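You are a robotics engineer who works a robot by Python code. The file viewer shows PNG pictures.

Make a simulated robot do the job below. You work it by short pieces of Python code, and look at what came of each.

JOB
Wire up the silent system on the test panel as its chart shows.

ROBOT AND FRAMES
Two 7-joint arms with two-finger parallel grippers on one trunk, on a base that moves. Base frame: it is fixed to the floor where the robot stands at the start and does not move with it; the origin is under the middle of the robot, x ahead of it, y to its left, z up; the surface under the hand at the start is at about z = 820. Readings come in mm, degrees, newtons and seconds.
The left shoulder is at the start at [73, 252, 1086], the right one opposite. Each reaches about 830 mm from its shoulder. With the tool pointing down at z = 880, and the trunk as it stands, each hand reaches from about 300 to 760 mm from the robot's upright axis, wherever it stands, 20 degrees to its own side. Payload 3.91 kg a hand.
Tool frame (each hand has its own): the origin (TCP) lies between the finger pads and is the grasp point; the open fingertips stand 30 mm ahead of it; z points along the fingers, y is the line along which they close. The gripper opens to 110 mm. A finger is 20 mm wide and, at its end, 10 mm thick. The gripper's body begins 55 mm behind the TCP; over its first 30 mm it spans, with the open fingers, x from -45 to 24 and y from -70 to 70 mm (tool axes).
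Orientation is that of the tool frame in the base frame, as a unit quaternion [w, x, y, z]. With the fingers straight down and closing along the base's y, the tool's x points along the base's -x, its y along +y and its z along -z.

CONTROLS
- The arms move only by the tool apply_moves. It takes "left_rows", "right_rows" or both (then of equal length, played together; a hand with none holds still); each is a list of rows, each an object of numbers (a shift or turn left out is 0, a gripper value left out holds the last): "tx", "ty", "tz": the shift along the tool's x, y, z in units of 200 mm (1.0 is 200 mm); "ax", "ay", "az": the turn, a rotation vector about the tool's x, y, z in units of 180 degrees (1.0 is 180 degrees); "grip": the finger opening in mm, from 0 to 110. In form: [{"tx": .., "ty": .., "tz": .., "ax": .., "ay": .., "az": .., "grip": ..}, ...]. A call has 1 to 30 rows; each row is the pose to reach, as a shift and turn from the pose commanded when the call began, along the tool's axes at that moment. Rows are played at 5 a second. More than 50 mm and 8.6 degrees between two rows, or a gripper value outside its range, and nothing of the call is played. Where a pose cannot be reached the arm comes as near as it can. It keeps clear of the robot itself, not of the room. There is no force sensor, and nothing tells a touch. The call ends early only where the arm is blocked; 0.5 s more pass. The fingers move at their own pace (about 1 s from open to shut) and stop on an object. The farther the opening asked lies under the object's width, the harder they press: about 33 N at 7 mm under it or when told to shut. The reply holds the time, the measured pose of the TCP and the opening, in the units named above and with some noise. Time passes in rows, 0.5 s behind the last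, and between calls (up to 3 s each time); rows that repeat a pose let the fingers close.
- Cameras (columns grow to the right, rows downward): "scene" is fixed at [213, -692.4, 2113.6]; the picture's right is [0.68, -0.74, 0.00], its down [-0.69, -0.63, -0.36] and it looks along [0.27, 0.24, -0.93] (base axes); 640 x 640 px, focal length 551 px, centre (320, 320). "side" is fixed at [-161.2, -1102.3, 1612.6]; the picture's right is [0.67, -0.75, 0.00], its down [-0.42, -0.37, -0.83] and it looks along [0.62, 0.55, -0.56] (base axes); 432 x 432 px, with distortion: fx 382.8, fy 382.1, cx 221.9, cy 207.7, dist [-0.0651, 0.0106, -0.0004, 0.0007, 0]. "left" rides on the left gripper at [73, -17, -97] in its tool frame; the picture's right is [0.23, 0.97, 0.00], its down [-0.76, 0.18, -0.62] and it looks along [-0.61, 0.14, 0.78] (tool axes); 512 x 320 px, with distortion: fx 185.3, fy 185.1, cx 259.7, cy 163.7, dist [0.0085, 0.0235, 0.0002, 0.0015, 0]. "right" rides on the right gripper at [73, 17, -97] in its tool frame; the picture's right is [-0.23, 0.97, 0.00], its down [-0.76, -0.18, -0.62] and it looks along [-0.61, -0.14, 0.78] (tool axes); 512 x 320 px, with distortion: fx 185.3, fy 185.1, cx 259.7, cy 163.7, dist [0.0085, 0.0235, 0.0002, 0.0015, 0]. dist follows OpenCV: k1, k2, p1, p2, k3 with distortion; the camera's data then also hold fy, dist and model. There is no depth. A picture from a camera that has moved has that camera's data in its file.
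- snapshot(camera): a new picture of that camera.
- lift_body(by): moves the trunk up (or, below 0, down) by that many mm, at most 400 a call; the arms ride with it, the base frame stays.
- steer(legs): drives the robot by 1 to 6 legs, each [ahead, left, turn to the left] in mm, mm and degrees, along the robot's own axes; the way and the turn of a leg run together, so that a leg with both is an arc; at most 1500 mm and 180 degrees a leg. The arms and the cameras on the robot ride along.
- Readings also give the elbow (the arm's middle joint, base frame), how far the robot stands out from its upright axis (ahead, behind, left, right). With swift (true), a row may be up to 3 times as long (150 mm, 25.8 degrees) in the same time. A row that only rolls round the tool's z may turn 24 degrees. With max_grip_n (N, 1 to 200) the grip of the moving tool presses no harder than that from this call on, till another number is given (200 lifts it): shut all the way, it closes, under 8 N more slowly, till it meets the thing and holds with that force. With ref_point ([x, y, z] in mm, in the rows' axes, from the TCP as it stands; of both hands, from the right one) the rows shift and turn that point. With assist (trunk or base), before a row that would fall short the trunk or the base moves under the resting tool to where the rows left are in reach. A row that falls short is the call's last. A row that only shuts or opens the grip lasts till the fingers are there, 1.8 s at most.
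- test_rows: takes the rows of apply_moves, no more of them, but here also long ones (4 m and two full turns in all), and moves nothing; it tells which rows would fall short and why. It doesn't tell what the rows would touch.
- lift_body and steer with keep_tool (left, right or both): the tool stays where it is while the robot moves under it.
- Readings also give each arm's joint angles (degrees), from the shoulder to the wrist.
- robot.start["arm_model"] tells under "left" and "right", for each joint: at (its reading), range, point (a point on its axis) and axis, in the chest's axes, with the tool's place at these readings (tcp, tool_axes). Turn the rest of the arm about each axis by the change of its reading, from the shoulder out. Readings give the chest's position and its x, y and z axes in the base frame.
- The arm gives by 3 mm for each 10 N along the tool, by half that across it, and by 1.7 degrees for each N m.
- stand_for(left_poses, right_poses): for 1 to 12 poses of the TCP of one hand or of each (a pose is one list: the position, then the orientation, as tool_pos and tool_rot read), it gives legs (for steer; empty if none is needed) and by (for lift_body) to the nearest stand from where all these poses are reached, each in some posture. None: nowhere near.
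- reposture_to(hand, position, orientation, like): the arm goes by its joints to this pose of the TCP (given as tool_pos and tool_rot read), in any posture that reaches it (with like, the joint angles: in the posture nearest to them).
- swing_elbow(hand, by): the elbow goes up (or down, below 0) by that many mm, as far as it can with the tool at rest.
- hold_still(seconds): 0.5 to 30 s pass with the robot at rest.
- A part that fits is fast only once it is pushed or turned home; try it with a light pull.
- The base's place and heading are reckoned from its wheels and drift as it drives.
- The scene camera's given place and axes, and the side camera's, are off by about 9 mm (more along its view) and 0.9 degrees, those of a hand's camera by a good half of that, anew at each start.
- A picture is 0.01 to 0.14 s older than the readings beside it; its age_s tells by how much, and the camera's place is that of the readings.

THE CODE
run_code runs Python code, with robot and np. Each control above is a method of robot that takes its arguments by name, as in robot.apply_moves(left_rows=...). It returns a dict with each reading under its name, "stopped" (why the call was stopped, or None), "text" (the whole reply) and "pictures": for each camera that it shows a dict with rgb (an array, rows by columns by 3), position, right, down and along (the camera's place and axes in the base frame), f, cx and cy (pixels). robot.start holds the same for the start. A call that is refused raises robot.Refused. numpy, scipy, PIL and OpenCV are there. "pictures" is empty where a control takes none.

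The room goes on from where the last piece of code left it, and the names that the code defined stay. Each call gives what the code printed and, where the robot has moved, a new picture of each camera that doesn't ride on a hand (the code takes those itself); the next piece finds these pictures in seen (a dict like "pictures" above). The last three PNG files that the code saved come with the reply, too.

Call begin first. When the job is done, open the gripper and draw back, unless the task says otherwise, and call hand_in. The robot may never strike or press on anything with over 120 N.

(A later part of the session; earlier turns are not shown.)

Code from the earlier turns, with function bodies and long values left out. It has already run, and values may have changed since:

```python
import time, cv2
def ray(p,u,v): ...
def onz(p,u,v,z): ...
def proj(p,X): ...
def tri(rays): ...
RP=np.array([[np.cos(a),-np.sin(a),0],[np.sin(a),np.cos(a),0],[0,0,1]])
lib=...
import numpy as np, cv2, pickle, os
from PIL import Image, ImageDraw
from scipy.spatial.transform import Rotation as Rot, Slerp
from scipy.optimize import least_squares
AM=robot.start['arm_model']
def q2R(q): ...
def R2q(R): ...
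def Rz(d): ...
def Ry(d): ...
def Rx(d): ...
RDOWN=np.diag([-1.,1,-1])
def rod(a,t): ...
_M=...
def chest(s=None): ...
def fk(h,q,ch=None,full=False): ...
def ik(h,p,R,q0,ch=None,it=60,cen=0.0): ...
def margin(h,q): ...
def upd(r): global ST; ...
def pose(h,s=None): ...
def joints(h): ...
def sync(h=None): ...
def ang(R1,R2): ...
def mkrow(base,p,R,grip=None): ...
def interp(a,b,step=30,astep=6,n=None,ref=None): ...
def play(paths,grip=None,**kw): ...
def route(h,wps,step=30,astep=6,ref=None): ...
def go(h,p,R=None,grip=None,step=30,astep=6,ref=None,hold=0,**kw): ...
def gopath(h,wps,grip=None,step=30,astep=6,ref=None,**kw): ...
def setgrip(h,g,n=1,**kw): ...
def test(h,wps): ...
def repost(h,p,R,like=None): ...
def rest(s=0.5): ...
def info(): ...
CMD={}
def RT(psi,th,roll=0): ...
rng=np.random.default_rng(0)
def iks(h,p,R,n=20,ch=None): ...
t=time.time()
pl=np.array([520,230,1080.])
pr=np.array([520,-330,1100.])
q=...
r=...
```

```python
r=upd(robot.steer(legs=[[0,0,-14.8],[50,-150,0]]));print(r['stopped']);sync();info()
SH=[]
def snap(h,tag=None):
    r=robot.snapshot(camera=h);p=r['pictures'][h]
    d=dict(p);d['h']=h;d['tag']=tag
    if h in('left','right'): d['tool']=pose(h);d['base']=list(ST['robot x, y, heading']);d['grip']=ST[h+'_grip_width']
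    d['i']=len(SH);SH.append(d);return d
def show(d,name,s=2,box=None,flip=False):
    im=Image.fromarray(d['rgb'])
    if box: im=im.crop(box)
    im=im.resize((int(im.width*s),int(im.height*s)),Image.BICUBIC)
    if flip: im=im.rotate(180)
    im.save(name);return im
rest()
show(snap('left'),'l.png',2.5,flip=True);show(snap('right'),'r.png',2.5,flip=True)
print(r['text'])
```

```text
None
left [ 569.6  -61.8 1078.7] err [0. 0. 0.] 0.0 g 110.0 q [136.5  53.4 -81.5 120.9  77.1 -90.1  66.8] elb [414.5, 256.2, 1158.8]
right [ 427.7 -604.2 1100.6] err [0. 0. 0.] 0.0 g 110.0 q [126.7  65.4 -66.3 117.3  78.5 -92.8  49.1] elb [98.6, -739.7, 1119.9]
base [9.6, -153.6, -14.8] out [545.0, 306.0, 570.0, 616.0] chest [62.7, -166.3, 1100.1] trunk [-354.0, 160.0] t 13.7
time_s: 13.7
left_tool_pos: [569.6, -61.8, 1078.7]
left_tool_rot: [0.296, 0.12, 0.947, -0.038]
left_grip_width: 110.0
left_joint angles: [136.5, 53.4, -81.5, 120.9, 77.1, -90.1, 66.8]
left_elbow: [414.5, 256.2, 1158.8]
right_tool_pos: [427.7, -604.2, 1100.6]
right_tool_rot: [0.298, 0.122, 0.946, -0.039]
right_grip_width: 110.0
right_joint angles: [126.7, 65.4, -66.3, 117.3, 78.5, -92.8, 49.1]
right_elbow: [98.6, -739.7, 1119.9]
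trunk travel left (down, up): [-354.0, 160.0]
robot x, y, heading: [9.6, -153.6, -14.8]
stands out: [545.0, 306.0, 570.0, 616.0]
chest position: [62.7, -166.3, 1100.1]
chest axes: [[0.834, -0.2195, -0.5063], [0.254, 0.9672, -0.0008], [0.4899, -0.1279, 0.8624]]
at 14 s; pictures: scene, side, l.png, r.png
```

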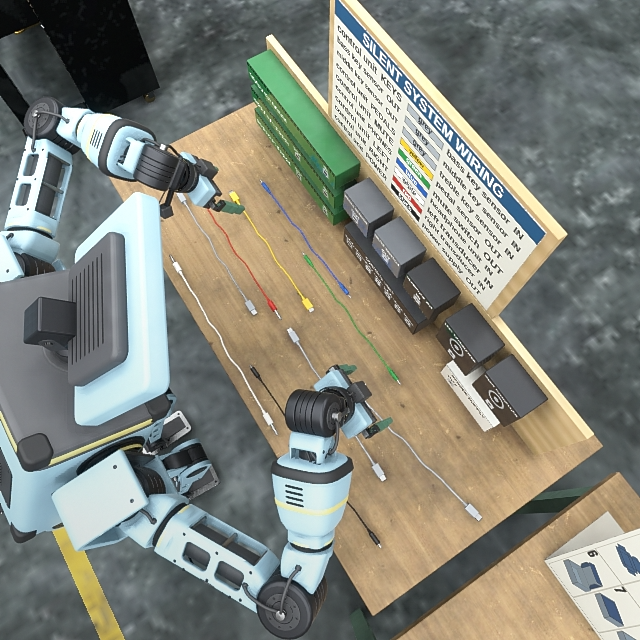

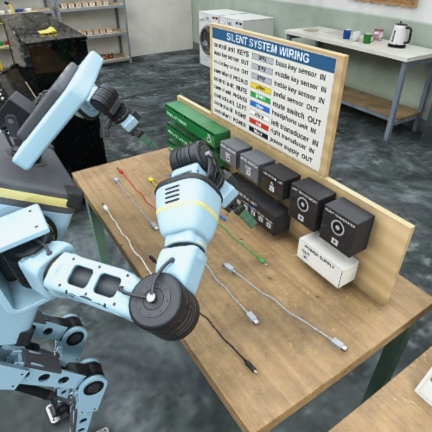

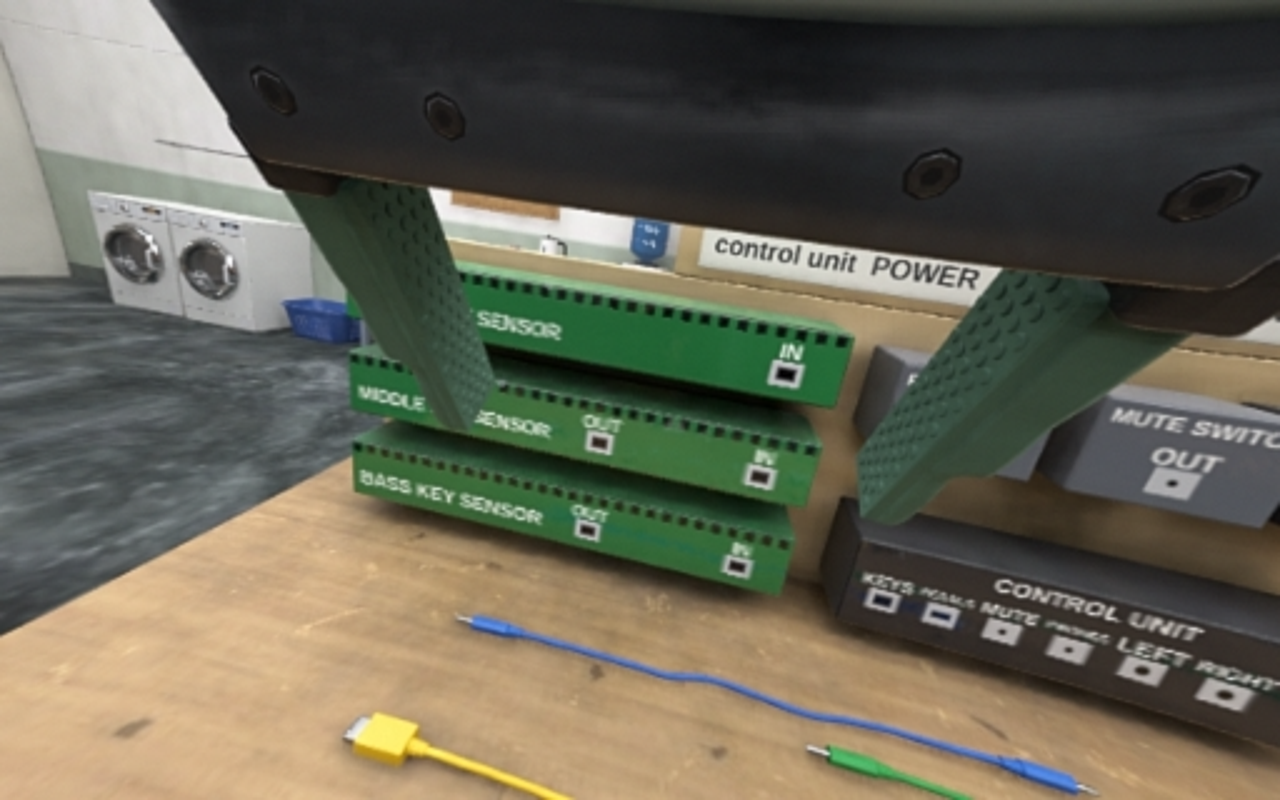

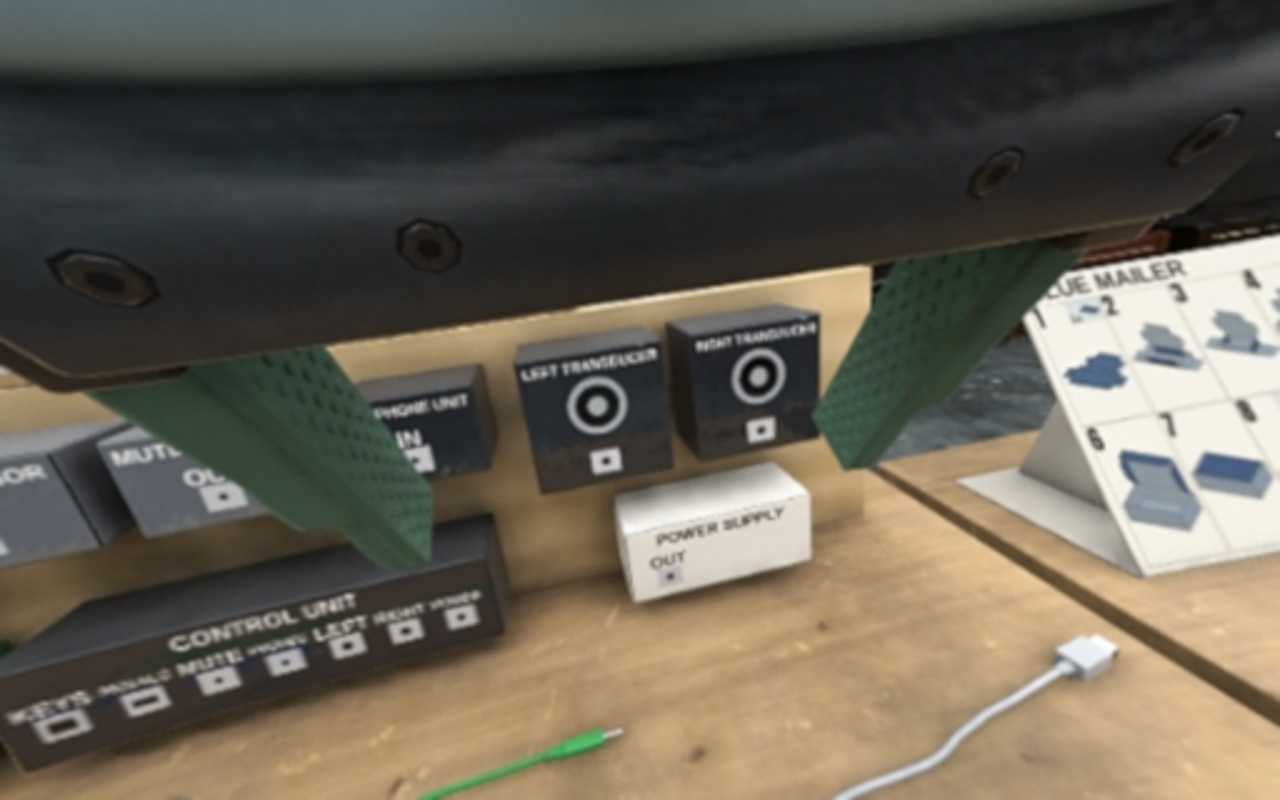

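```python
lib2 = r'''
def toP(p,R=None):
    return (FR@np.array(p,float)+FT) if R is None else (FR@np.array(p,float)+FT,FR@R)
def toB(p,R=None):
    return FR.T@(np.array(p,float)-FT) if R is None else (FR.T@(np.array(p,float)-FT),FR.T@R)
def pose(h,s=None):
    s=s or ST
    return toP(s[h+'_tool_pos'],q2R(s[h+'_tool_rot']))
def chest(s=None):
    s=s or ST
    return toP(s['chest position'],Rot.from_matrix(np.array(s['chest axes']).T).as_matrix())
def repost(h,p,R,like=None):
    kw={} if like is None else dict(like=[float(x) for x in like])
    pb,Rb=toB(p,R)
    r=upd(robot.reposture_to(hand=h,position=[float(x) for x in pb],orientation=R2q(Rb),**kw));CMD[h]=(np.array(p,float),R)
    if r['stopped'] or np.linalg.norm(pose(h)[0]-p)>3: print('repost',r['stopped'],pose(h)[0]-p);sync(h)
    return r
def info():
    for h in ['left','right']:
        p,R=pose(h);print(h,p,'err',p-CMD[h][0],round(ang(R,CMD[h][1]),2),'g',ST[h+'_grip_width'],'q',joints(h),'elb',toP(ST[h+'_elbow']))
    b=ST['robot x, y, heading']
    print('base',toP([b[0],b[1],0])[:2],b[2],'chest',chest()[0],'trunk',ST['trunk travel left (down, up)'],'t',ST['time_s'])
def RT(psi,th,roll=0): return Rz(psi)@Rx(roll)@Ry(-th)@RDOWN
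def nomHE(h):
    s=-1 if h=='left' else 1
    r=np.array([-0.2265*s,0.974,0]);al=np.array([-0.607,-0.1415*s,0.782]);al/=np.linalg.norm(al);r-=al*(r@al);r/=np.linalg.norm(r)
    return np.array([73.,17*s,-97]),np.stack([r,np.cross(al,r),al],1)
def cam(d,he=None):
    if d['h'] not in ('left','right'):
        c=dict(d);c.update(FIX[d['h']]);return c
    t,R=(he or HE)[d['h']];p,Rt=d['tool'];Rc=Rt@R
    c={k:d[k] for k in ('f','fy','cx','cy','dist','rgb')};c.update(position=p+Rt@t,right=Rc[:,0],down=Rc[:,1],along=Rc[:,2]);return c
def snap(h,tag=None,n=1):
    ps=[robot.snapshot(camera=h)['pictures'][h] for i in range(n)]
    d=dict(ps[-1]);d['h']=h;d['tag']=tag
    if n>1:d['rgb']=np.round(np.mean([p['rgb'] for p in ps],0)).astype(np.uint8)
    if h in('left','right'): d['tool']=pose(h);d['base']=list(ST['robot x, y, heading']);d['grip']=ST[h+'_grip_width'];d['q']=joints(h)
    d['ST']=ST;d['i']=len(SH);SH.append(d);return d
def show(d,name=None,s=2,box=None,flip=False,pts=None):
    im=Image.fromarray(d['rgb'])
    box=box or (0,0,im.width,im.height)
    im=im.crop(box);im=im.resize((int(im.width*s),int(im.height*s)),Image.BICUBIC)
    if pts is not None:
        dr=ImageDraw.Draw(im)
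        for u,v in pts:
            x=(u+.5-box[0])*s;y=(v+.5-box[1])*s;dr.ellipse([x-2,y-2,x+2,y+2],fill=(255,0,255))
    if flip: im=im.rotate(180)
    if name: im.save(name)
    return im
def sheet(ims,name,cols=3):
    w=max(i.width for i in ims);h=max(i.height for i in ims);rows=(len(ims)+cols-1)//cols
    S=Image.new('RGB',(w*min(cols,len(ims)),h*rows))
    for k,i in enumerate(ims):S.paste(i,((k%cols)*w,(k//cols)*h))
    S.save(name)
'''
open('lib2.py','w').write(lib2);exec(lib2)
FR=RP.T.copy();FT=np.zeros(3);sync();HE={h:nomHE(h) for h in ['left','right']};SH=[]
info()
for h in HE:
    d=snap(h);print(cam(d)['position'],toP(d['position']),np.round(cam(d)['along']-FR@d['along'],4)*1000)
Lv=[((620,120,1060),RT(0,40)),((640,160,990),RT(0,45)),((640,60,990),RT(-20,45)),((640,40,1040),RT(10,50,20)),((640,120,1040),RT(-25,45,-20)),((620,140,1080),RT(-15,65)),((620,20,1000),RT(15,25))]
Rv=[((620,-480,1060),RT(0,40)),((640,-520,990),RT(0,45)),((640,-420,990),RT(20,45)),((640,-400,1040),RT(-10,50,-20)),((640,-480,1040),RT(25,45,20)),((620,-500,1080),RT(15,65)),((620,-380,1000),RT(-15,25))]
print(test('left',Lv)['text'],test('right',Rv)['text'])
ims=[]
for a,b in zip(Lv,Rv):
    play({'left':route('left',[a]),'right':route('right',[b])});rest(0.8)
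    dl=snap('left','cal');dr=snap('right','cal');ims+=[show(dl,s=1,flip=True),show(dr,s=1,flip=True)]
    print([np.round(pose(h)[0]-CMD[h][0],1) for h in CMD],[round(ang(pose(h)[1],CMD[h][1]),2) for h in CMD])
sheet(ims,'a.png',4);info()
```

```text
left [ 568.8   81.9 1079.2] err [0. 0. 0.] 0.0 g 110.0 q [136.5  53.4 -81.5 120.9  77.1 -90.1  66.8] elb [ 337.1  351.8 1158.8]
right [ 566.1 -478.  1099.9] err [0. 0. 0.] 0.0 g 110.0 q [126.7  65.4 -66.3 117.3  78.5 -92.8  49.1] elb [ 281.8 -690.4 1118.4]
base [  47.9 -146.7] -14.8 chest [ 103.8 -147.8 1100.2] trunk [-354.0, 160.0] t 14.2
[ 453.5   65.1 1117.4] [ 452.9   64.1 1117.4] [-0.9 -0.4 -3. ]
[ 450.8 -460.5 1137.5] [ 450.9 -462.5 1138. ] [-0.1 -0.8  0.2]
every row is in reach every row is in reach
[array([-0.9,  0.6,  1.4]), array([ 1.8, -1.9, -0.8])] [np.float64(0.3), np.float64(0.17)]
[array([-1. , -0.7,  0.4]), array([-0.9, -1.6, -1.4])] [np.float64(0.19), np.float64(0.14)]
[array([-2.3, -0.6, -0.8]), array([ 1.8, -0.8,  0.8])] [np.float64(0.26), np.float64(0.24)]
[array([-0.5,  0.2,  0.9]), array([ 0.4, -1.5,  0.3])] [np.float64(0.07), np.float64(0.21)]
[array([-0.7, -1.2,  0. ]), array([ 2. , -1.6, -0.1])] [np.float64(0.27), np.float64(0.28)]
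[array([-0.2, -1.5,  0.9]), array([ 1. , -1.1,  3. ])] [np.float64(0.2), np.float64(0.22)]
[array([-0.7,  0.6,  1.3]), array([-0. , -0.7,  1. ])] [np.float64(0.26), np.float64(0.22)]
left [ 619.3   20.6 1001.3] err [-0.7  0.6  1.3] 0.26 g 110.0 q [120.5  35.5 -79.6 104.4  68.4 -97.1  80.5] elb [ 408.7  271.2 1116.1]
right [ 620.  -380.7 1001. ] err [-0.  -0.7  1. ] 0.22 g 110.0 q [113.   42.9 -69.7 106.3  65.  -99.7  71.4] elb [ 382.8 -604.4 1083.9]
base [  48.  -146.8] -14.8 chest [ 101.2 -148.1 1114.7] trunk [-368.0, 146.0] t 31.2
at 31 s; pictures: scene, side
```

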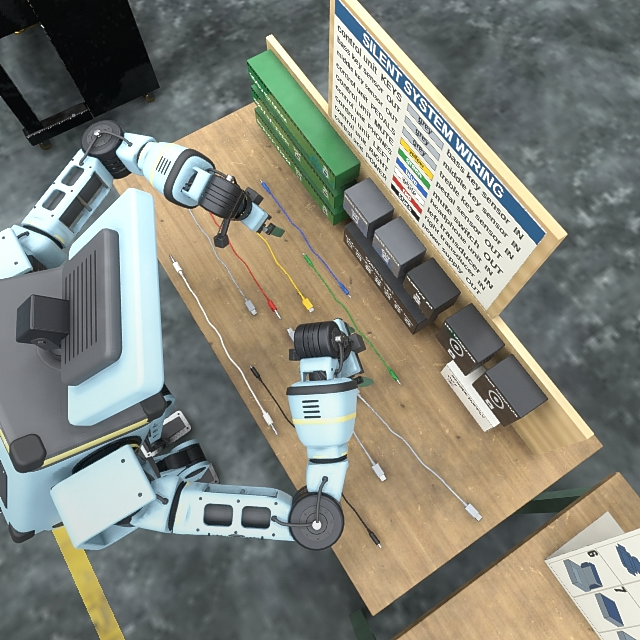

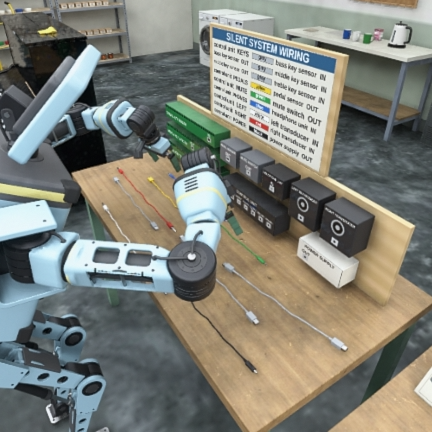

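View /workdir/runs/start0/a.png

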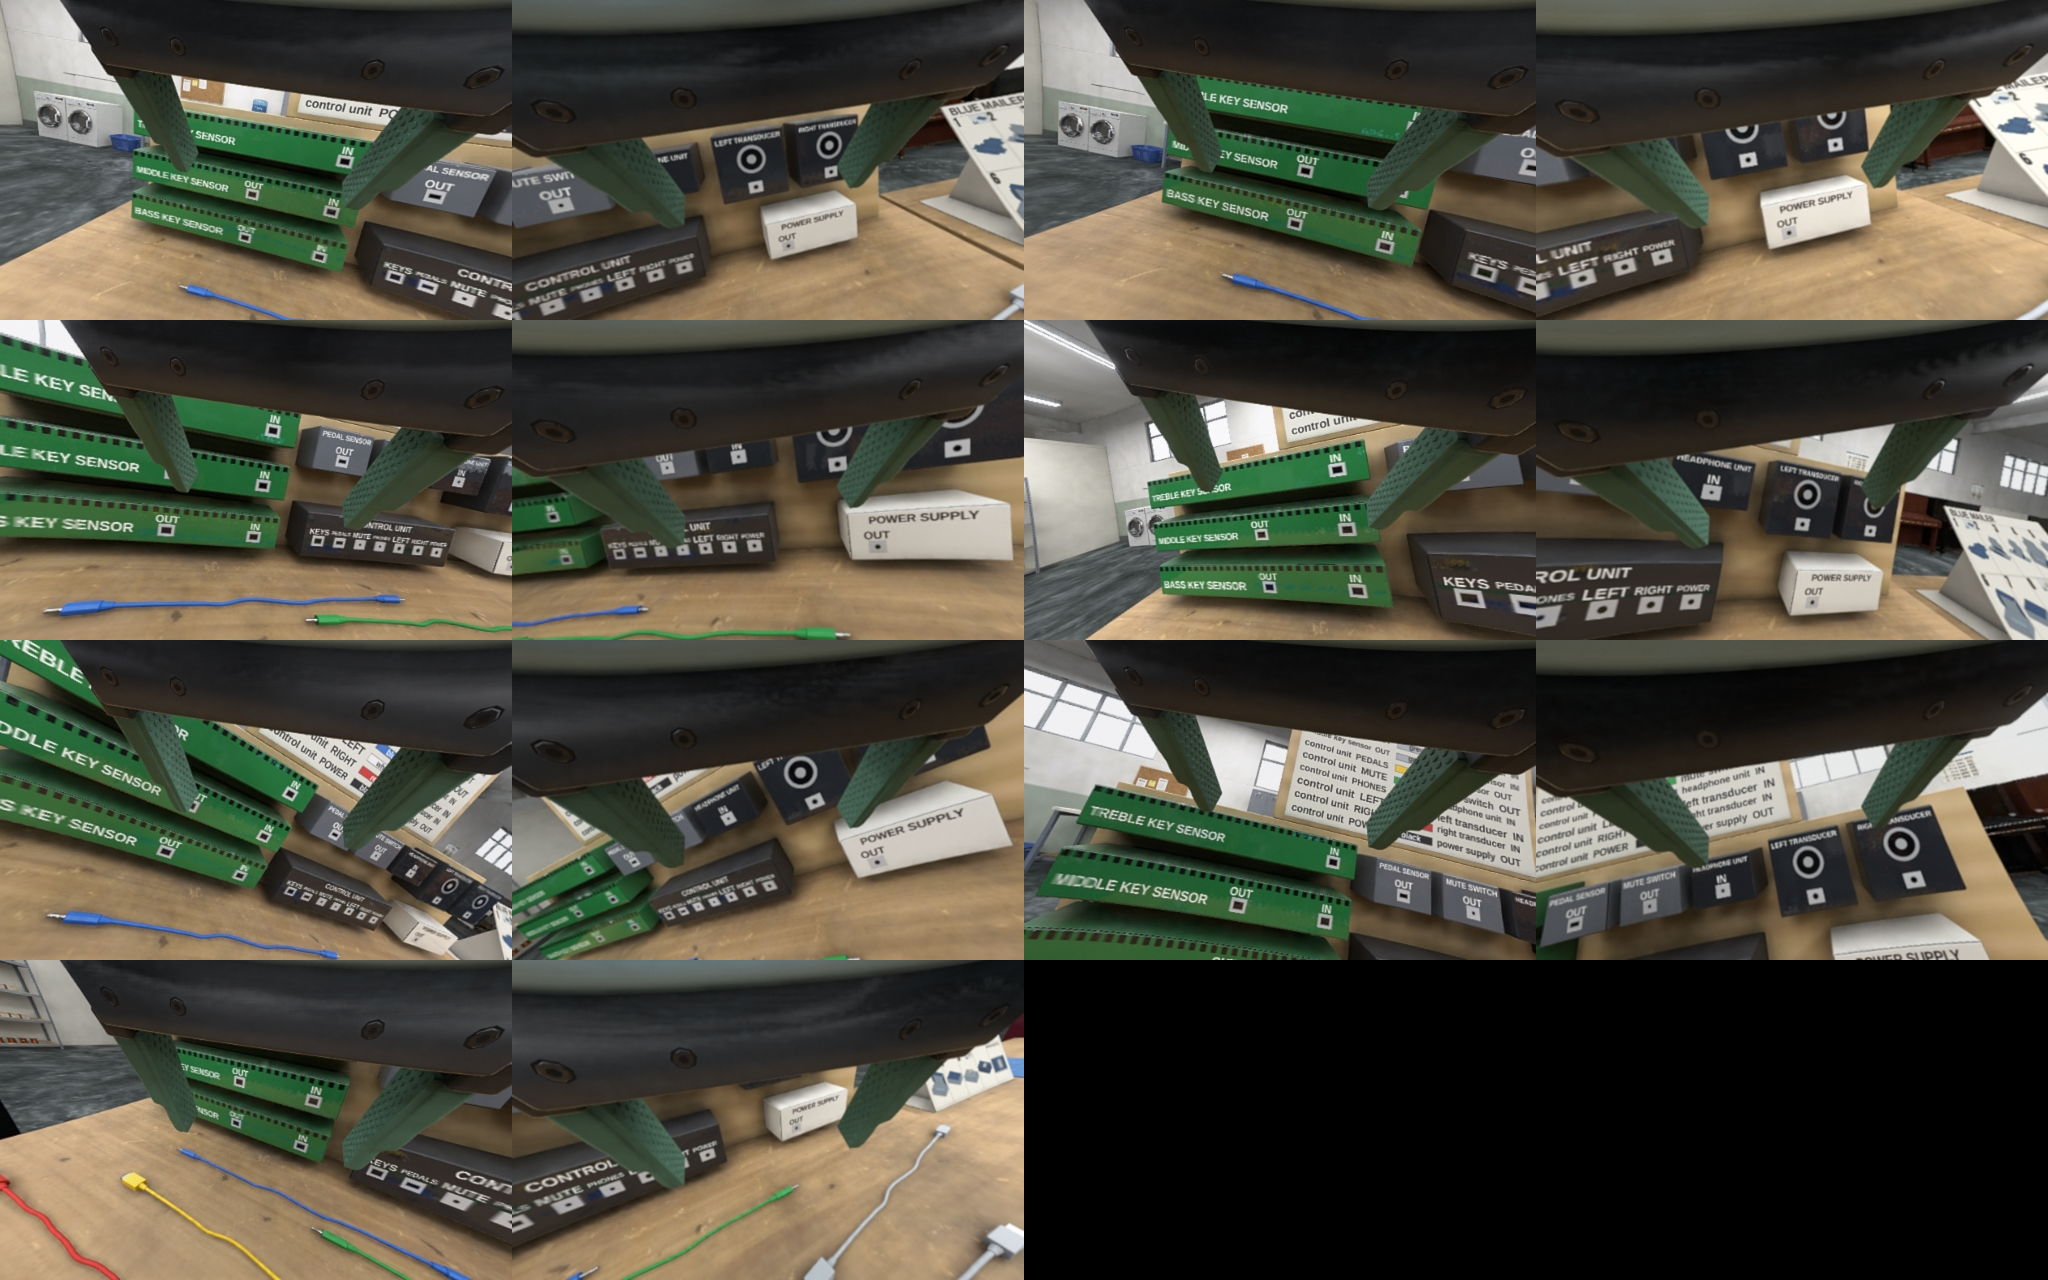

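```python
man={0:dict(trebleIN=(345,160),midOUT=(252,195),midIN=(331,211),bassOUT=(244,238),bassIN=(319,257),pedal=(435,197),KEYS=(394,276),PEDALS=(427,286),MUTE=(464,298)),
1:dict(mute=(560,205),ltr=(756,186),rtr=(829,172),psu=(788,246),POWER=(684,267),RIGHT=(655,275),LEFT=(624,284),PHONES=(591,294),MUTE=(552,305)),
2:dict(midOUT=(1306,171),bassOUT=(1294,223),bassIN=(1384,245),KEYS=(1485,272)),
3:dict(ltr=(1747,159),rtr=(1832,146),psu=(1789,232),POWER=(1662,257),RIGHT=(1624,267),LEFT=(1582,278)),
4:dict(trebleIN=(273,430),midIN=(262,486),bassIN=(253,536),bassOUT=(166,530),pedal=(342,461),phone=(459,482),KEYS=(317,541),PEDALS=(339,543),MUTE=(361,545),PHONES=(381,547),LEFT=(401,549),RIGHT=(420,550),POWER=(438,552)),
5:dict(mute=(667,467),phone=(738,456),ltr=(833,464),rtr=(957,447),psu=(877,547),POWER=(754,545),RIGHT=(729,547),LEFT=(705,548),PHONES=(683,550),MUTE=(660,551),PEDALS=(639,552),KEYS=(619,553),midIN=(552,517),bassIN=(565,559)),
6:dict(trebleIN=(1336,469),midIN=(1346,529),bassIN=(1357,591),midOUT=(1260,535),bassOUT=(1269,587),KEYS=(1470,598)),
7:dict(phone=(1711,492),ltr=(1802,524),rtr=(1872,529),psu=(1812,602),POWER=(1692,602),RIGHT=(1650,604),LEFT=(1602,608)),
8:dict(bassOUT=(166,851),trebleIN=(291,796),midIN=(264,835),bassIN=(244,872)),
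9:dict(ltr=(815,801),psu=(877,862),phone=(727,818),POWER=(769,885)),
10:dict(trebleIN=(1333,861),midIN=(1324,921),midOUT=(1238,905),pedal=(1403,895),mute=(1473,913)),
11:dict(pedal=(1574,923),mute=(1649,906),phone=(1722,890),ltr=(1814,895),rtr=(1914,879)),
12:dict(midOUT=(239,1081),bassOUT=(236,1123),midIN=(313,1100),bassIN=(301,1147),KEYS=(377,1173),PEDALS=(413,1186),MUTE=(457,1201)),
13:dict(psu=(796,1128),POWER=(708,1154),PHONES=(612,1188),MUTE=(568,1204))}
OBS=[]
for k,m in man.items():
    for n,(x,y) in m.items(): OBS.append((k+2,n,511-(x-(k%4)*512),319-(y-(k//4)*320)))
def BA(OBS,SOC,fitHE=True,loss='soft_l1'):
    names=sorted(set(o[1] for o in OBS));idx={n:i for i,n in enumerate(names)}
    by={}
    for o in OBS: by.setdefault(o[0],[]).append(o)
    he0=dict(HE)
    def unpack(x):
        he={h:(he0[h][0]+x[6*i:6*i+3],he0[h][1]@Rot.from_rotvec(x[6*i+3:6*i+6]/200).as_matrix()) for i,h in enumerate(['left','right'])}
        return he,x[12:].reshape(-1,3)
    def res(x):
        he,X=unpack(x);out=[]
        for i,os_ in by.items():
            out.append((proj(cam(SH[i],he),X[[idx[o[1]] for o in os_]])-np.array([o[2:4] for o in os_])).ravel())
        return np.r_[np.concatenate(out),x[:12]*(0.01 if fitHE else 100)]
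    x0=np.r_[np.zeros(12),np.array([SOC[n] for n in names]).ravel()]
    s=least_squares(res,x0,loss=loss,f_scale=0.5)
    he,X=unpack(s.x);e=s.fun[:-12].reshape(-1,2)
    cov=np.linalg.inv(s.jac.T@s.jac)*np.mean(e**2)
    return he,{n:X[i] for n,i in idx.items()},e,[o for i in by for o in by[i]],np.sqrt(np.diag(cov))
SOC={}
for n in set(o[1] for o in OBS):
    SOC[n]=tri([ray(cam(SH[o[0]]),o[2],o[3]) for o in OBS if o[1]==n])[0]
he,S2,e,oo,sd=BA(OBS,SOC)
print(np.sqrt((e**2).mean()),sd[:12])
for h in he: print(h,he[h][0],np.degrees(Rot.from_matrix(nomHE(h)[1].T@he[h][1]).as_rotvec()))
for n in sorted(S2,key=lambda n:-S2[n][1]): print(n,S2[n])
HE=he;SOC=S2
```

```text
0.8740086600438659 [2.6 2.8 1.7 1.4 1.3 0.8 2.4 2.7 1.5 1.3 1.3 0.8]
left [ 70.5  -3.8 -88.8] [ 0.3 -0.  -0.8]
right [ 57.9  16.9 -86.8] [ 0.  -0.4 -0.1]
bassOUT [801.8 146.6 869.2]
midOUT [797.8 145.7 954.5]
trebleIN [ 800.7   16.7 1038.9]
midIN [804.9  16.1 952.7]
bassIN [804.3  15.4 868.6]
KEYS [ 803.9 -100.8  870.4]
pedal [ 804.7 -110.8 1011.7]
PEDALS [ 804.2 -142.1  869.4]
MUTE [ 803.4 -184.8  870.4]
PHONES [ 802.  -227.9  870. ]
mute [ 803.7 -231.1 1010.7]
LEFT [ 800.7 -269.6  870.8]
RIGHT [ 800.3 -311.6  870.5]
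phone [ 803.  -352.3 1010.6]
POWER [ 801.2 -354.5  870.1]
ltr [ 801.8 -487.4  980. ]
psu [ 800.8 -528.3  858.9]
rtr [ 793.9 -613.9  981.2]
at 31 s; pictures: none, as the robot has not moved
```

```python
def rect(c,O,U,V,hu,hv,s=0.25,interp=cv2.INTER_CUBIC):
    a=np.arange(-hu,hu+1e-6,s);b=np.arange(-hv,hv+1e-6,s);A,B=np.meshgrid(a,b)
    X=np.array(O,float)+A.reshape(-1,1)*np.array(U,float)+B.reshape(-1,1)*np.array(V,float)
    uv=proj(c,X).reshape(A.shape+(2,)).astype(np.float32)
    return cv2.remap(c['rgb'],uv[...,0],uv[...,1],interp)
NAMES=sorted(SOC,key=lambda n:-SOC[n][1])
ims=[]
for n in ['bassOUT','bassIN','KEYS','PEDALS','MUTE','LEFT','POWER','ltr','psu']:
    oo_=[o for o in OBS if o[1]==n][:6]
    row=[Image.fromarray(rect(cam(SH[o[0]]),SOC[n],[0,-1,0],[0,0,-1],20,20,0.28)) for o in oo_]
    ims+=row+[Image.new('RGB',(10,10))]*(6-len(row))
sheet(ims,'a.png',6)
for o,ee in zip(oo,e):
    if np.abs(ee).max()>1.5: print(o,ee)
```

```text
(2, 'pedal', 76, 122) [-0.4  1.7]
(2, 'KEYS', 117, 43) [-2.6 -0.3]
(2, 'MUTE', 47, 21) [-2.  -0.1]
(3, 'rtr', 194, 147) [-1.7  0.4]
(5, 'rtr', 215, 173) [-1.6  2.5]
(7, 'ltr', 190, 175) [-3.1  0.5]
(9, 'rtr', 175, 110) [ 1.5 -1.5]
(10, 'trebleIN', 220, 163) [-0.   3.6]
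(10, 'bassIN', 267, 87) [ 4.2 -2.2]
(11, 'ltr', 208, 158) [ 1.9 -0.3]
(13, 'pedal', 473, 36) [-0.1 -1.9]
(13, 'phone', 325, 69) [-0.4 -1.5]
(13, 'ltr', 233, 64) [-1.1 -2.4]
(13, 'rtr', 133, 80) [ 1.4 -2.7]
(14, 'bassIN', 210, 132) [0.3 1.6]
at 31 s; pictures: a.png
```

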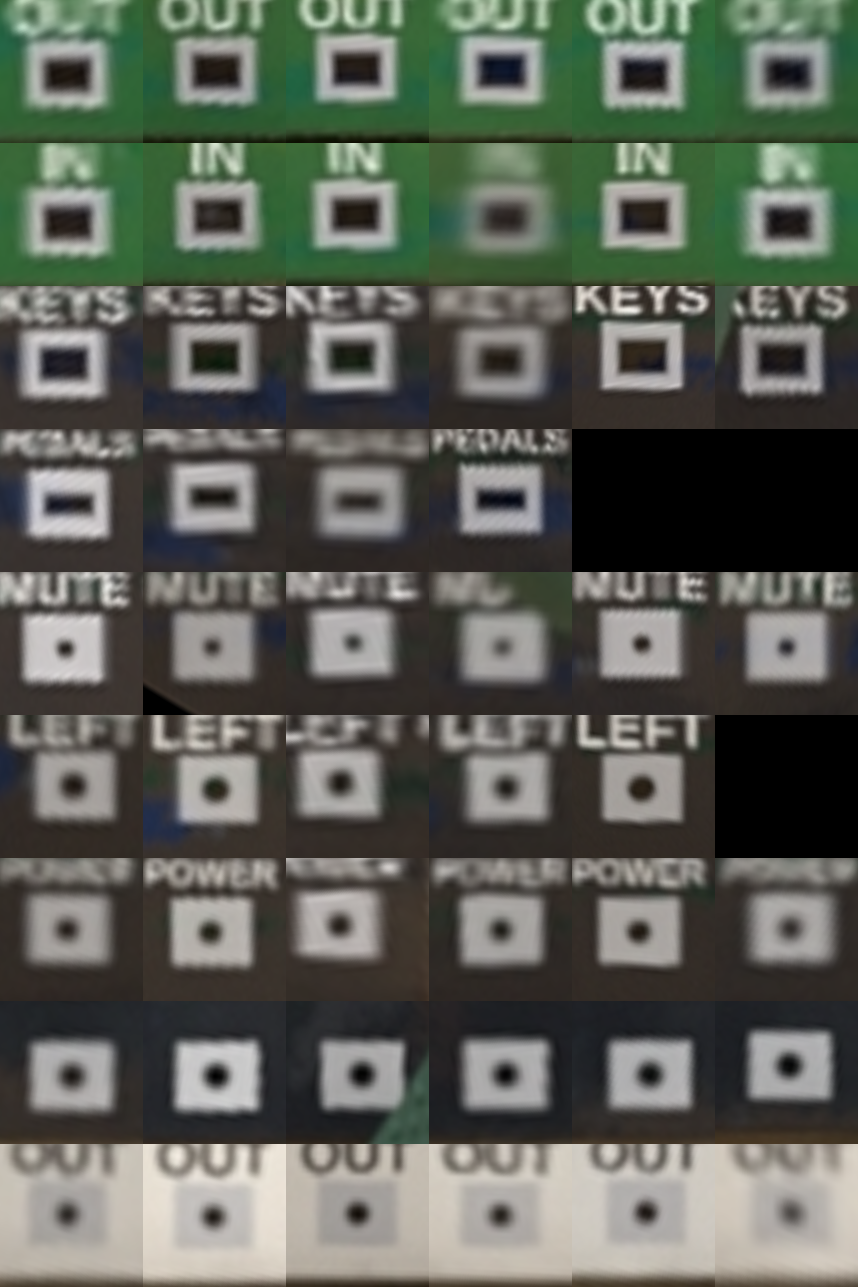

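```python
lib3=r'''
from scipy.special import erf
HOLE={}
for n in ['bassOUT','midOUT','trebleIN','midIN','bassIN','KEYS']:HOLE[n]=(6.8,4.6)
for n in ['pedal','PEDALS']:HOLE[n]=(7,2.5)
for n in ['MUTE','mute','PHONES','phone']:HOLE[n]=(2.2,)
for n in ['LEFT','RIGHT','ltr','rtr']:HOLE[n]=(3.6,)
for n in ['POWER','psu']:HOLE[n]=(3.2,)
def lum(rgb): return rgb[...,0]*.299+rgb[...,1]*.587+rgb[...,2]*.114
def onx(c,uv,x):
    K=np.array([[c['f'],0,c['cx']],[0,c.get('fy',c['f']),c['cy']],[0,0,1.]])
    n=cv2.undistortPointsIter(np.array(uv,float).reshape(-1,1,2),K,np.array(c.get('dist',np.zeros(5)),float),None,None,(3,30,1e-9))[:,0]
    D=n[:,:1]*c['right']+n[:,1:]*c['down']+c['along']
    return c['position']+D*((x-c['position'][0])/D[:,:1])
MASK={}
def detsoc(d,n,X=None,search=6,size=False,mask=None):
    c=cam(d);X=np.array(SOC[n] if X is None else X,float)
    if (X-c['position'])@c['along']<30:return None
    v=(X-c['position']);v/=np.linalg.norm(v)
    if v@c['along']<0.5 or v[0]<0.5:return None
    cor=proj(c,X+np.array([[0,a,b] for a in(-16,16) for b in(-14,12)]))
    H,Wd=c['rgb'].shape[:2]
    if cor.min()<0 or cor[:,0].max()>Wd-1 or cor[:,1].max()>H-1:return None
    s=0.5;I=lum(rect(c,X,[0,1,0],[0,0,1],14+search,12+search,s).astype(np.float32)).astype(np.float32)
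    A,B=np.meshgrid(np.arange(-14,14.01,s),np.arange(-12,10.01,s));hl=HOLE[n]
    hole=(np.hypot(A,B)<hl[0]) if len(hl)==1 else (abs(A)<hl[0])&(abs(B)<hl[1])
    pl=(abs(A)<11.5)&(abs(B)<9.5)
    T=np.where(hole,0,np.where(pl,1,1.15 if n=='psu' else .25)).astype(np.float32);T=cv2.GaussianBlur(T,(0,0),2)
    m=cv2.matchTemplate(I,T,cv2.TM_CCOEFF_NORMED)[:int(2*search/s)+1];j,i=np.unravel_index(m.argmax(),m.shape)
    if m.max()<0.6:return None
    X=X+[0,i*s-search,j*s-search]
    cor=proj(c,X+np.array([[0,a,b] for a in(-16,16) for b in(-14,12)]))
    u0,v0=np.maximum(np.floor(cor.min(0)).astype(int)-4,0);u1,v1=np.minimum(np.ceil(cor.max(0)).astype(int)+4,[Wd-1,H-1])
    ss=3;U,V=np.meshgrid((np.arange((u1-u0+1)*ss)+.5)/ss-.5+u0,(np.arange((v1-v0+1)*ss)+.5)/ss-.5+v0)
    P=onx(c,np.stack([U.ravel(),V.ravel()],1),X[0])-X;A=P[:,1].reshape(U.shape);B=P[:,2].reshape(U.shape)
    px=np.linalg.norm(X-c['position'])/c['f']/ss*0.6
    Y=lum(c['rgb'][v0:v1+1,u0:u1+1].astype(float));a=A[1::ss,1::ss];b=B[1::ss,1::ss]
    w=(abs(a)<15)&(b>-13)&(b<9.5)
    if mask is not None:w&=mask[v0:v1+1,u0:u1+1]
    if w.sum()<30:return None
    st=lambda t:.5+.5*erf(t/px)
    def res(x,ret=False):
        a_=A-x[0];b_=B-x[1];hs=np.array(hl)+(x[5:] if size else 0);ps=np.array([11.5,9.5])+(x[3:5] if size else 0)
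        pl=st(ps[0]-abs(a_))*st(ps[1]-abs(b_));ho=st(hs[0]-np.hypot(a_,b_)) if len(hl)==1 else st(hs[0]-abs(a_))*st(hs[1]-abs(b_))
        f=lambda z:cv2.GaussianBlur(z,(0,0),abs(x[2])*ss)[1::ss,1::ss][w]
        M=np.stack([np.ones(w.sum()),f(pl),f(ho)],1);k=np.linalg.lstsq(M,Y[w],rcond=None)[0]
        return (k,M@k-Y[w]) if ret else M@k-Y[w]
    x0=[0,0,0.8]+([0,0]+[0]*len(hl) if size else [])
    sol=least_squares(res,np.array(x0,float),diff_step=None,x_scale=1,loss='soft_l1',f_scale=8,max_nfev=25)
    k,e=res(sol.x,True);Xn=X+[0,sol.x[0],sol.x[1]]
    q=np.sqrt((e**2).mean())/max(abs(k[2]),1)
    return dict(uv=proj(c,Xn)[0],X=Xn,q=q,k=k,x=sol.x,ncc=m.max(),dist=np.linalg.norm(Xn-c['position']))
def detall(ids,search=6,qmax=0.1):
    out=[]
    for i in ids:
        for n in SOC:
            r=detsoc(SH[i],n,search=search)
            if r and r['q']<qmax and r['k'][2]<-50: out.append((i,n,r['uv'][0],r['uv'][1],r['q']))
    return out
'''
open('lib3.py','w').write(lib3);exec(lib3)
t=time.time()
OBS=detall(range(16),qmax=0.15);print(len(OBS),time.time()-t)
print(np.round(np.percentile([o[4] for o in OBS],[10,50,80,90,95])*100,1))
OBS=[o for o in OBS if o[4]<0.1]
he,S2,e,oo,sd=BA(OBS,SOC)
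print(len(OBS),np.sqrt((e**2).mean()),sd[:12])
for h in he: print(h,he[h][0],np.degrees(Rot.from_matrix(nomHE(h)[1].T@he[h][1]).as_rotvec()))
for n in NAMES: print(n,S2[n])
for i in range(16):
    m=[k for k,o in enumerate(oo) if o[0]==i];print(i,SH[i]['h'],len(m),e[m].mean(0),e[m].std(0))
```

```text
129 15.24036955833435
[2.8 4.4 5.9 6.5 7.1]
129 0.43085050455425833 [1.  1.  0.5 0.4 0.4 0.3 0.7 0.8 0.5 0.3 0.4 0.3]
left [ 72.2  -6.  -86.9] [ 0.1 -0.2 -0.8]
right [ 56.3  19.1 -86. ] [ 0.3 -0.5 -0.1]
bassOUT [801.2 144.  868.5]
midOUT [801.3 143.8 952.6]
trebleIN [ 801.    14.4 1036.4]
midIN [802.   14.  952.3]
bassIN [801.7  13.9 868.2]
KEYS [ 803.  -101.2  869.4]
pedal [ 804.  -112.6 1010. ]
PEDALS [ 803.  -143.2  869.2]
MUTE [ 802.6 -185.1  869.5]
PHONES [ 802.4 -227.   869.6]
mute [ 802.9 -231.9 1009.6]
LEFT [ 802.  -268.5  869.5]
RIGHT [ 801.7 -310.5  869.4]
phone [ 801.6 -352.1 1009.7]
POWER [ 801.2 -352.7  869.5]
ltr [ 801.4 -486.6  979. ]
psu [ 800.1 -526.4  858.9]
rtr [ 799.3 -615.4  979.2]
0 left 11 [-0.1  0.1] [0.2 0.1]
1 right 11 [0.  0.1] [0.2 0.1]
2 left 9 [-1.   0.2] [0.2 0.1]
3 right 8 [-0.3  0.1] [0.2 0.2]
4 left 4 [ 0.2 -0. ] [0.3 0. ]
5 right 6 [0.1 0.3] [0.2 0.1]
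6 left 13 [ 0.1 -0.3] [0.2 0.1]
7 right 12 [0.1 0.1] [0.2 0.2]
8 left 6 [ 0.  -0.3] [0.1 0.1]
9 right 7 [-0.2  0.2] [0.3 0.2]
10 left 10 [0.  0.3] [0.1 0.1]
11 right 10 [ 0.3 -0.2] [0.1 0.3]
12 left 5 [ 0.2 -0.2] [0.1 0.1]
13 right 5 [-0.2 -2.1] [0.3 0.2]
14 left 7 [0.4 0.1] [0.3 0.1]
15 right 5 [ 0.  -0.1] [0.2 0.3]
at 31 s; pictures: none, as the robot has not moved
```

```python
HE=he;SOC=S2
np.set_printoptions(precision=2)
for i in range(16):
    d=SH[i];p,R=d['tool']
    Rc=FR@np.stack([d['right'],d['down'],d['along']],1)
    t=R.T@(toP(d['position'])-p);rv=np.degrees(Rot.from_matrix(nomHE(d['h'])[1].T@R.T@Rc).as_rotvec())
    pf,Rf=fk(d['h'],d['q'],chest(d['ST']))
    print(i,d['h'],t,rv,d['age_s'],'fk',pf-p,np.degrees(Rot.from_matrix(Rf@R.T).as_rotvec()))
def pnp(d,obs,prior=(0.02,0.02)):
    X=np.array([SOC[o[1]] for o in obs]);uv=np.array([o[2:4] for o in obs]);p,R=d['tool']
    def res(x):
        dd=dict(d);dd['tool']=(p+x[:3],Rot.from_rotvec(np.radians(x[3:])).as_matrix()@R)
        return np.r_[(proj(cam(dd),X)-uv).ravel(),x[:3]*prior[0],x[3:]*prior[1]]
    s=least_squares(res,np.zeros(6));return s.x,np.sqrt((s.fun[:-6]**2).mean())
for i in range(16):
    print(i,SH[i]['h'],*pnp(SH[i],[o for o in OBS if o[0]==i],(0.03,0.1)))
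```

```text
0 left [ 73.53 -17.95 -97.41] [-0.18 -0.01 -0.1 ] 0.054 fk [-0.36 -0.21 -0.51] [ 0.03 -0.01  0.02]
1 right [ 72.62  14.96 -97.32] [ 0.02  0.05 -0.05] 0.035 fk [ 1.34 -1.5  -0.27] [ 0.05 -0.01  0.08]
2 left [ 71.98 -16.99 -97.81] [ 0.05 -0.13 -0.12] 0.056 fk [ 0.7  -1.08 -0.35] [-0.07 -0.   -0.02]
3 right [ 72.83  16.72 -98.99] [ 0.02 -0.1  -0.02] 0.038 fk [-0.09 -1.37  0.59] [-0.03  0.05 -0.09]
4 left [ 73.25 -18.71 -98.65] [ 0.01  0.04 -0.17] 0.044 fk [ 0.39  0.59 -0.44] [-0.01  0.    0.18]
5 right [ 71.75  16.07 -97.59] [ 0.17 -0.05 -0.06] 0.026 fk [ 1.04 -0.1   1.19] [ 0.04  0.01 -0.07]
6 left [ 72.63 -17.84 -96.43] [-0.01  0.08 -0.02] 0.034 fk [-0.03 -0.15 -0.88] [0.02 0.06 0.1 ]
7 right [ 74.95  18.36 -97.05] [-0.19 -0.11  0.18] 0.048 fk [-1.58 -0.45 -0.16] [ 0.02 -0.14 -0.18]
8 left [ 73.27 -17.58 -96.74] [-0.17  0.13 -0.09] 0.024 fk [ 0.83 -0.18 -1.05] [ 0.12 -0.09 -0.03]
9 right [ 72.89  17.39 -97.21] [ 0.04 -0.06 -0.08] 0.039 fk [1.72 0.38 0.65] [-0.04 -0.12  0.02]
10 left [ 71.55 -16.32 -97.7 ] [ 0.03 -0.15 -0.04] 0.031 fk [ 1.31  0.66 -0.59] [ 0.01 -0.06 -0.05]
11 right [ 74.61  17.35 -97.27] [-0.   -0.03 -0.02] 0.046 fk [ 0.34  0.82 -0.  ] [ 0.05  0.08 -0.01]
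12 left [ 71.52 -17.05 -98.57] [ 0.16  0.07 -0.05] 0.038 fk [ 0.53  0.69 -0.51] [-0.02  0.17 -0.06]
13 right [ 75.82  16.91 -95.72] [ 0.09 -0.07  0.14] 0.02 fk [ 0.59 -0.32 -3.02] [0.05 0.08 0.  ]
14 left [ 72.27 -18.95 -98.26] [-0.1   0.07 -0.01] 0.03 fk [ 0.49 -0.14 -0.27] [0.07 0.07 0.05]
15 right [ 73.78  15.66 -95.69] [ 0.08 -0.06  0.1 ] 0.045 fk [ 0.72 -0.44  0.22] [ 0.04 -0.05  0.01]
0 left [ 0.04 -0.03  1.17  0.05  0.14  0.  ] 0.0973095374026905
1 right [ 1.81 -0.16  0.54 -0.02  0.21  0.11] 0.10121166541978403
2 left [ 0.66 -1.03  0.64 -0.09  0.1  -0.02] 0.0669567536857095
3 right [-0.17 -0.51  1.12 -0.06  0.19 -0.  ] 0.09470006745102033
4 left [-0.55 -0.78 -0.03  0.14 -0.05  0.23] 0.010176496926133718
5 right [ 1.46 -0.04  2.47 -0.06  0.7   0.03] 0.03837133249283261
6 left [ 0.34 -0.4  -0.48  0.05 -0.01  0.01] 0.10971797432832163
7 right [-0.27  0.27  0.42  0.06  0.06 -0.06] 0.12783054152709963
8 left [ 0.37  0.72 -0.28 -0.08  0.06 -0.14] 0.09840804285331593
9 right [ 1.53 -0.73  1.51 -0.03  0.49  0.13] 0.09444679213039697
10 left [ 0.26 -0.09  1.16  0.08  0.15  0.06] 0.05599751141842565
11 right [-0.38  0.93  0.37  0.09  0.21 -0.16] 0.07722907388421456
12 left [0.24 0.29 0.75 0.02 0.29 0.  ] 0.06435521487698893
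13 right [-0.26  0.44 -3.97  0.01 -0.34 -0.04] 0.1429920527826926
14 left [-0.28 -0.58  0.14  0.16 -0.01  0.18] 0.0895638755280061
15 right [ 1.63 -1.06  0.51  0.14  0.36  0.23] 0.2241965998873873
at 31 s; pictures: none, as the robot has not moved
```

```python
lib4=r'''
def toolfrom(d):
    t,Rn=nomHE(d['h']);Rc=Rot.from_matrix(FR@np.stack([d['right'],d['down'],d['along']],1)).as_matrix()
    R=Rc@Rn.T;return toP(d['position'])-R@t,R
def snap(h,tag=None,n=1):
    ps=[robot.snapshot(camera=h)['pictures'][h] for i in range(n)]
    d=dict(ps[-1]);d['h']=h;d['tag']=tag
    if n>1:d['rgb']=np.round(np.mean([p['rgb'] for p in ps],0)).astype(np.uint8)
    if h in('left','right'): d['tool']=toolfrom(d);d['grip']=ST[h+'_grip_width'];d['q']=joints(h);d['cmd']=CMD[h]
    d['ST']=ST;d['i']=len(SH);SH.append(d);return d
def tpose(h):
    d=dict(robot.snapshot(camera=h)['pictures'][h]);d['h']=h;return toolfrom(d)
def sync(h=None):
    for k in ([h] if h else ['left','right']): CMD[k]=tpose(k)
'''
open('lib4.py','w').write(lib4);exec(lib4)
for d in SH: d['tool']=toolfrom(d)
for k,(a,b) in enumerate(zip(Lv,Rv)):
    print(SH[2+2*k]['tool'][0]-a[0],np.degrees(Rot.from_matrix(SH[2+2*k]['tool'][1]@a[1].T).as_rotvec()),SH[3+2*k]['tool'][0]-b[0],np.degrees(Rot.from_matrix(SH[3+2*k]['tool'][1]@b[1].T).as_rotvec()))
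HE={h:nomHE(h) for h in HE}
he,S2,e,oo,sd=BA(OBS,SOC)
print(len(OBS),np.sqrt((e**2).mean()),sd[:12])
for h in he: print(h,he[h][0],np.degrees(Rot.from_matrix(nomHE(h)[1].T@he[h][1]).as_rotvec()))
for n in NAMES: print(n,S2[n])
for i in range(16):
    m=[k for k,o in enumerate(oo) if o[0]==i];print(i,SH[i]['h'],len(m),e[m].mean(0),e[m].std(0))
HE=he;SOC=S2
```

```text
[-0.58  0.26  2.62] [ 0.13  0.07 -0.18] [ 0.56 -2.37  0.77] [0.06 0.11 0.02]
[-2.39 -2.38  1.35] [-0.2  -0.18 -0.02] [-0.54 -2.59 -0.47] [-0.15  0.26  0.02]
[-1.89 -1.49 -0.95] [ 0.08 -0.22 -0.03] [ 0.12 -0.31 -0.18] [ 0.04 -0.04 -0.  ]
[-0.47 -0.01  0.74] [ 0.01 -0.18  0.04] [ 0.38 -1.22  0.31] [-0.12  0.02  0.13]
[ 0.21 -0.7   1.3 ] [-0.01 -0.03  0.13] [ 0.57 -1.61 -0.9 ] [-0.27 -0.13 -0.03]
[-0.94 -1.3   2.55] [0.06 0.   0.05] [ 1.09 -1.24 -0.32] [0.36 0.08 0.02]
[-0.11 -1.05  2.92] [ 0.03 -0.26 -0.09] [-0.64 -2.01 -0.67] [-0.04 -0.03  0.06]
129 0.4391272834319901 [1.02 1.09 0.64 0.43 0.47 0.32 0.82 0.85 0.48 0.35 0.4  0.25]
left [ 72.42  -5.91 -86.76] [ 0.18  0.03 -0.83]
right [ 55.18  16.02 -86.56] [ 0.25  0.13 -0.31]
bassOUT [801.23 144.27 868.21]
midOUT [800.69 144.1  952.76]
trebleIN [ 802.     14.83 1036.41]
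midIN [802.92  14.24 952.16]
bassIN [801.43  14.22 868.47]
KEYS [801.78 -99.83 870.54]
pedal [ 802.45 -110.41 1010.14]
PEDALS [ 802.28 -142.04  870.04]
MUTE [ 802.75 -184.53  869.81]
PHONES [ 802.62 -226.3   869.85]
mute [ 802.7  -230.67 1010.64]
LEFT [ 802.58 -267.71  869.67]
RIGHT [ 802.94 -310.02  869.32]
phone [ 803.52 -351.14 1010.14]
POWER [ 803.18 -352.44  869.45]
ltr [ 804.3  -487.22  980.08]
psu [ 803.32 -527.49  859.49]
rtr [ 805.14 -618.33  980.1 ]
0 left 11 [0.12 0.04] [0.13 0.24]
1 right 11 [ 0.22 -0.1 ] [0.23 0.15]
2 left 9 [-0.35 -0.05] [0.15 0.12]
3 right 8 [-0.44 -0.31] [0.28 0.11]
4 left 4 [1.47 0.34] [0.81 0.11]
5 right 6 [ 0.16 -0.14] [0.1  0.13]
6 left 13 [-0.16  0.26] [0.15 0.15]
7 right 12 [-0.38 -0.01] [0.24 0.17]
8 left 6 [-0.46 -0.3 ] [0.2  0.24]
9 right 7 [-0.03  0.18] [0.35 0.22]
10 left 10 [-0.04  0.03] [0.1  0.12]
11 right 10 [0.16 0.05] [0.17 0.2 ]
12 left 5 [ 0.11 -0.21] [0.18 0.1 ]
13 right 5 [0.06 0.2 ] [0.18 0.09]
14 left 7 [ 1.14 -0.22] [0.48 0.08]
15 right 5 [1.24 0.29] [0.27 0.27]
at 31 s; pictures: none, as the robot has not moved
```

```python
for i in range(3):
    print(tpose('right')[0],pose('right')[0],fk('right',joints('right'))[0]);rest(0.5)
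for i,d in enumerate(SH[:16]):
    d['snap']=toolfrom(d);d['read']=pose(d['h'],d['ST']);d['fk']=fk(d['h'],d['q'],chest(d['ST']))
    if i>=2:
        v=(Lv if d['h']=='left' else Rv)[(i-2)//2];d['cmd']=(np.array(v[0],float),v[1])
def avgpose(ps): return np.mean([p[0] for p in ps],0),Rot.from_matrix(np.array([p[1] for p in ps])).mean().as_matrix()
O2=[o for o in OBS if o[0]>=2]
for keys in [['read'],['snap'],['cmd'],['fk'],['read','snap','fk']]:
    for d in SH[2:16]: d['tool']=avgpose([d[k] for k in keys])
    he,S2,e,oo,sd=BA(O2,SOC)
    print(keys,np.sqrt((e**2).mean()),[ (he[h][0],np.degrees(Rot.from_matrix(nomHE(h)[1].T@he[h][1]).as_rotvec())) for h in he])
```

```text
[ 619.36 -382.01  999.33] [ 619.97 -380.7  1001.  ] [ 620.69 -381.14 1001.22]
[ 619.38 -382.12  999.43] [ 619.97 -380.7  1001.  ] [ 620.69 -381.14 1001.22]
[ 619.39 -382.12  999.44] [ 619.97 -380.7  1001.  ] [ 620.69 -381.14 1001.22]
['read'] 0.46857343407853247 [(array([ 72.  ,  -6.52, -87.01]), array([ 0.11, -0.08, -0.77])), (array([ 56.05,  18.72, -85.98]), array([ 0.34, -0.51, -0.09]))]
['snap'] 0.45463472088963014 [(array([ 72.08,  -5.22, -86.58]), array([ 0.19, -0.04, -0.84])), (array([ 55.48,  16.98, -86.68]), array([ 0.16, -0.03, -0.34]))]
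['cmd'] 0.4582323423254595 [(array([ 71.51,  -8.25, -87.  ]), array([ 0.05, -0.2 , -0.76])), (array([ 53.87,  16.69, -86.28]), array([ 0.13, -0.29, -0.57]))]
['fk'] 0.29559763816167595 [(array([ 71.67,  -6.28, -86.79]), array([ 0.05, -0.13, -0.77])), (array([ 56.  ,  15.73, -85.44]), array([ 0.19, -0.02, -0.3 ]))]
['read', 'snap', 'fk'] 0.22312103846434353 [(array([ 71.77,  -5.71, -86.75]), array([ 0.16, -0.13, -0.81])), (array([ 56.  ,  17.34, -86.36]), array([ 0.24, -0.18, -0.26]))]
at 33 s; pictures: scene, side
```

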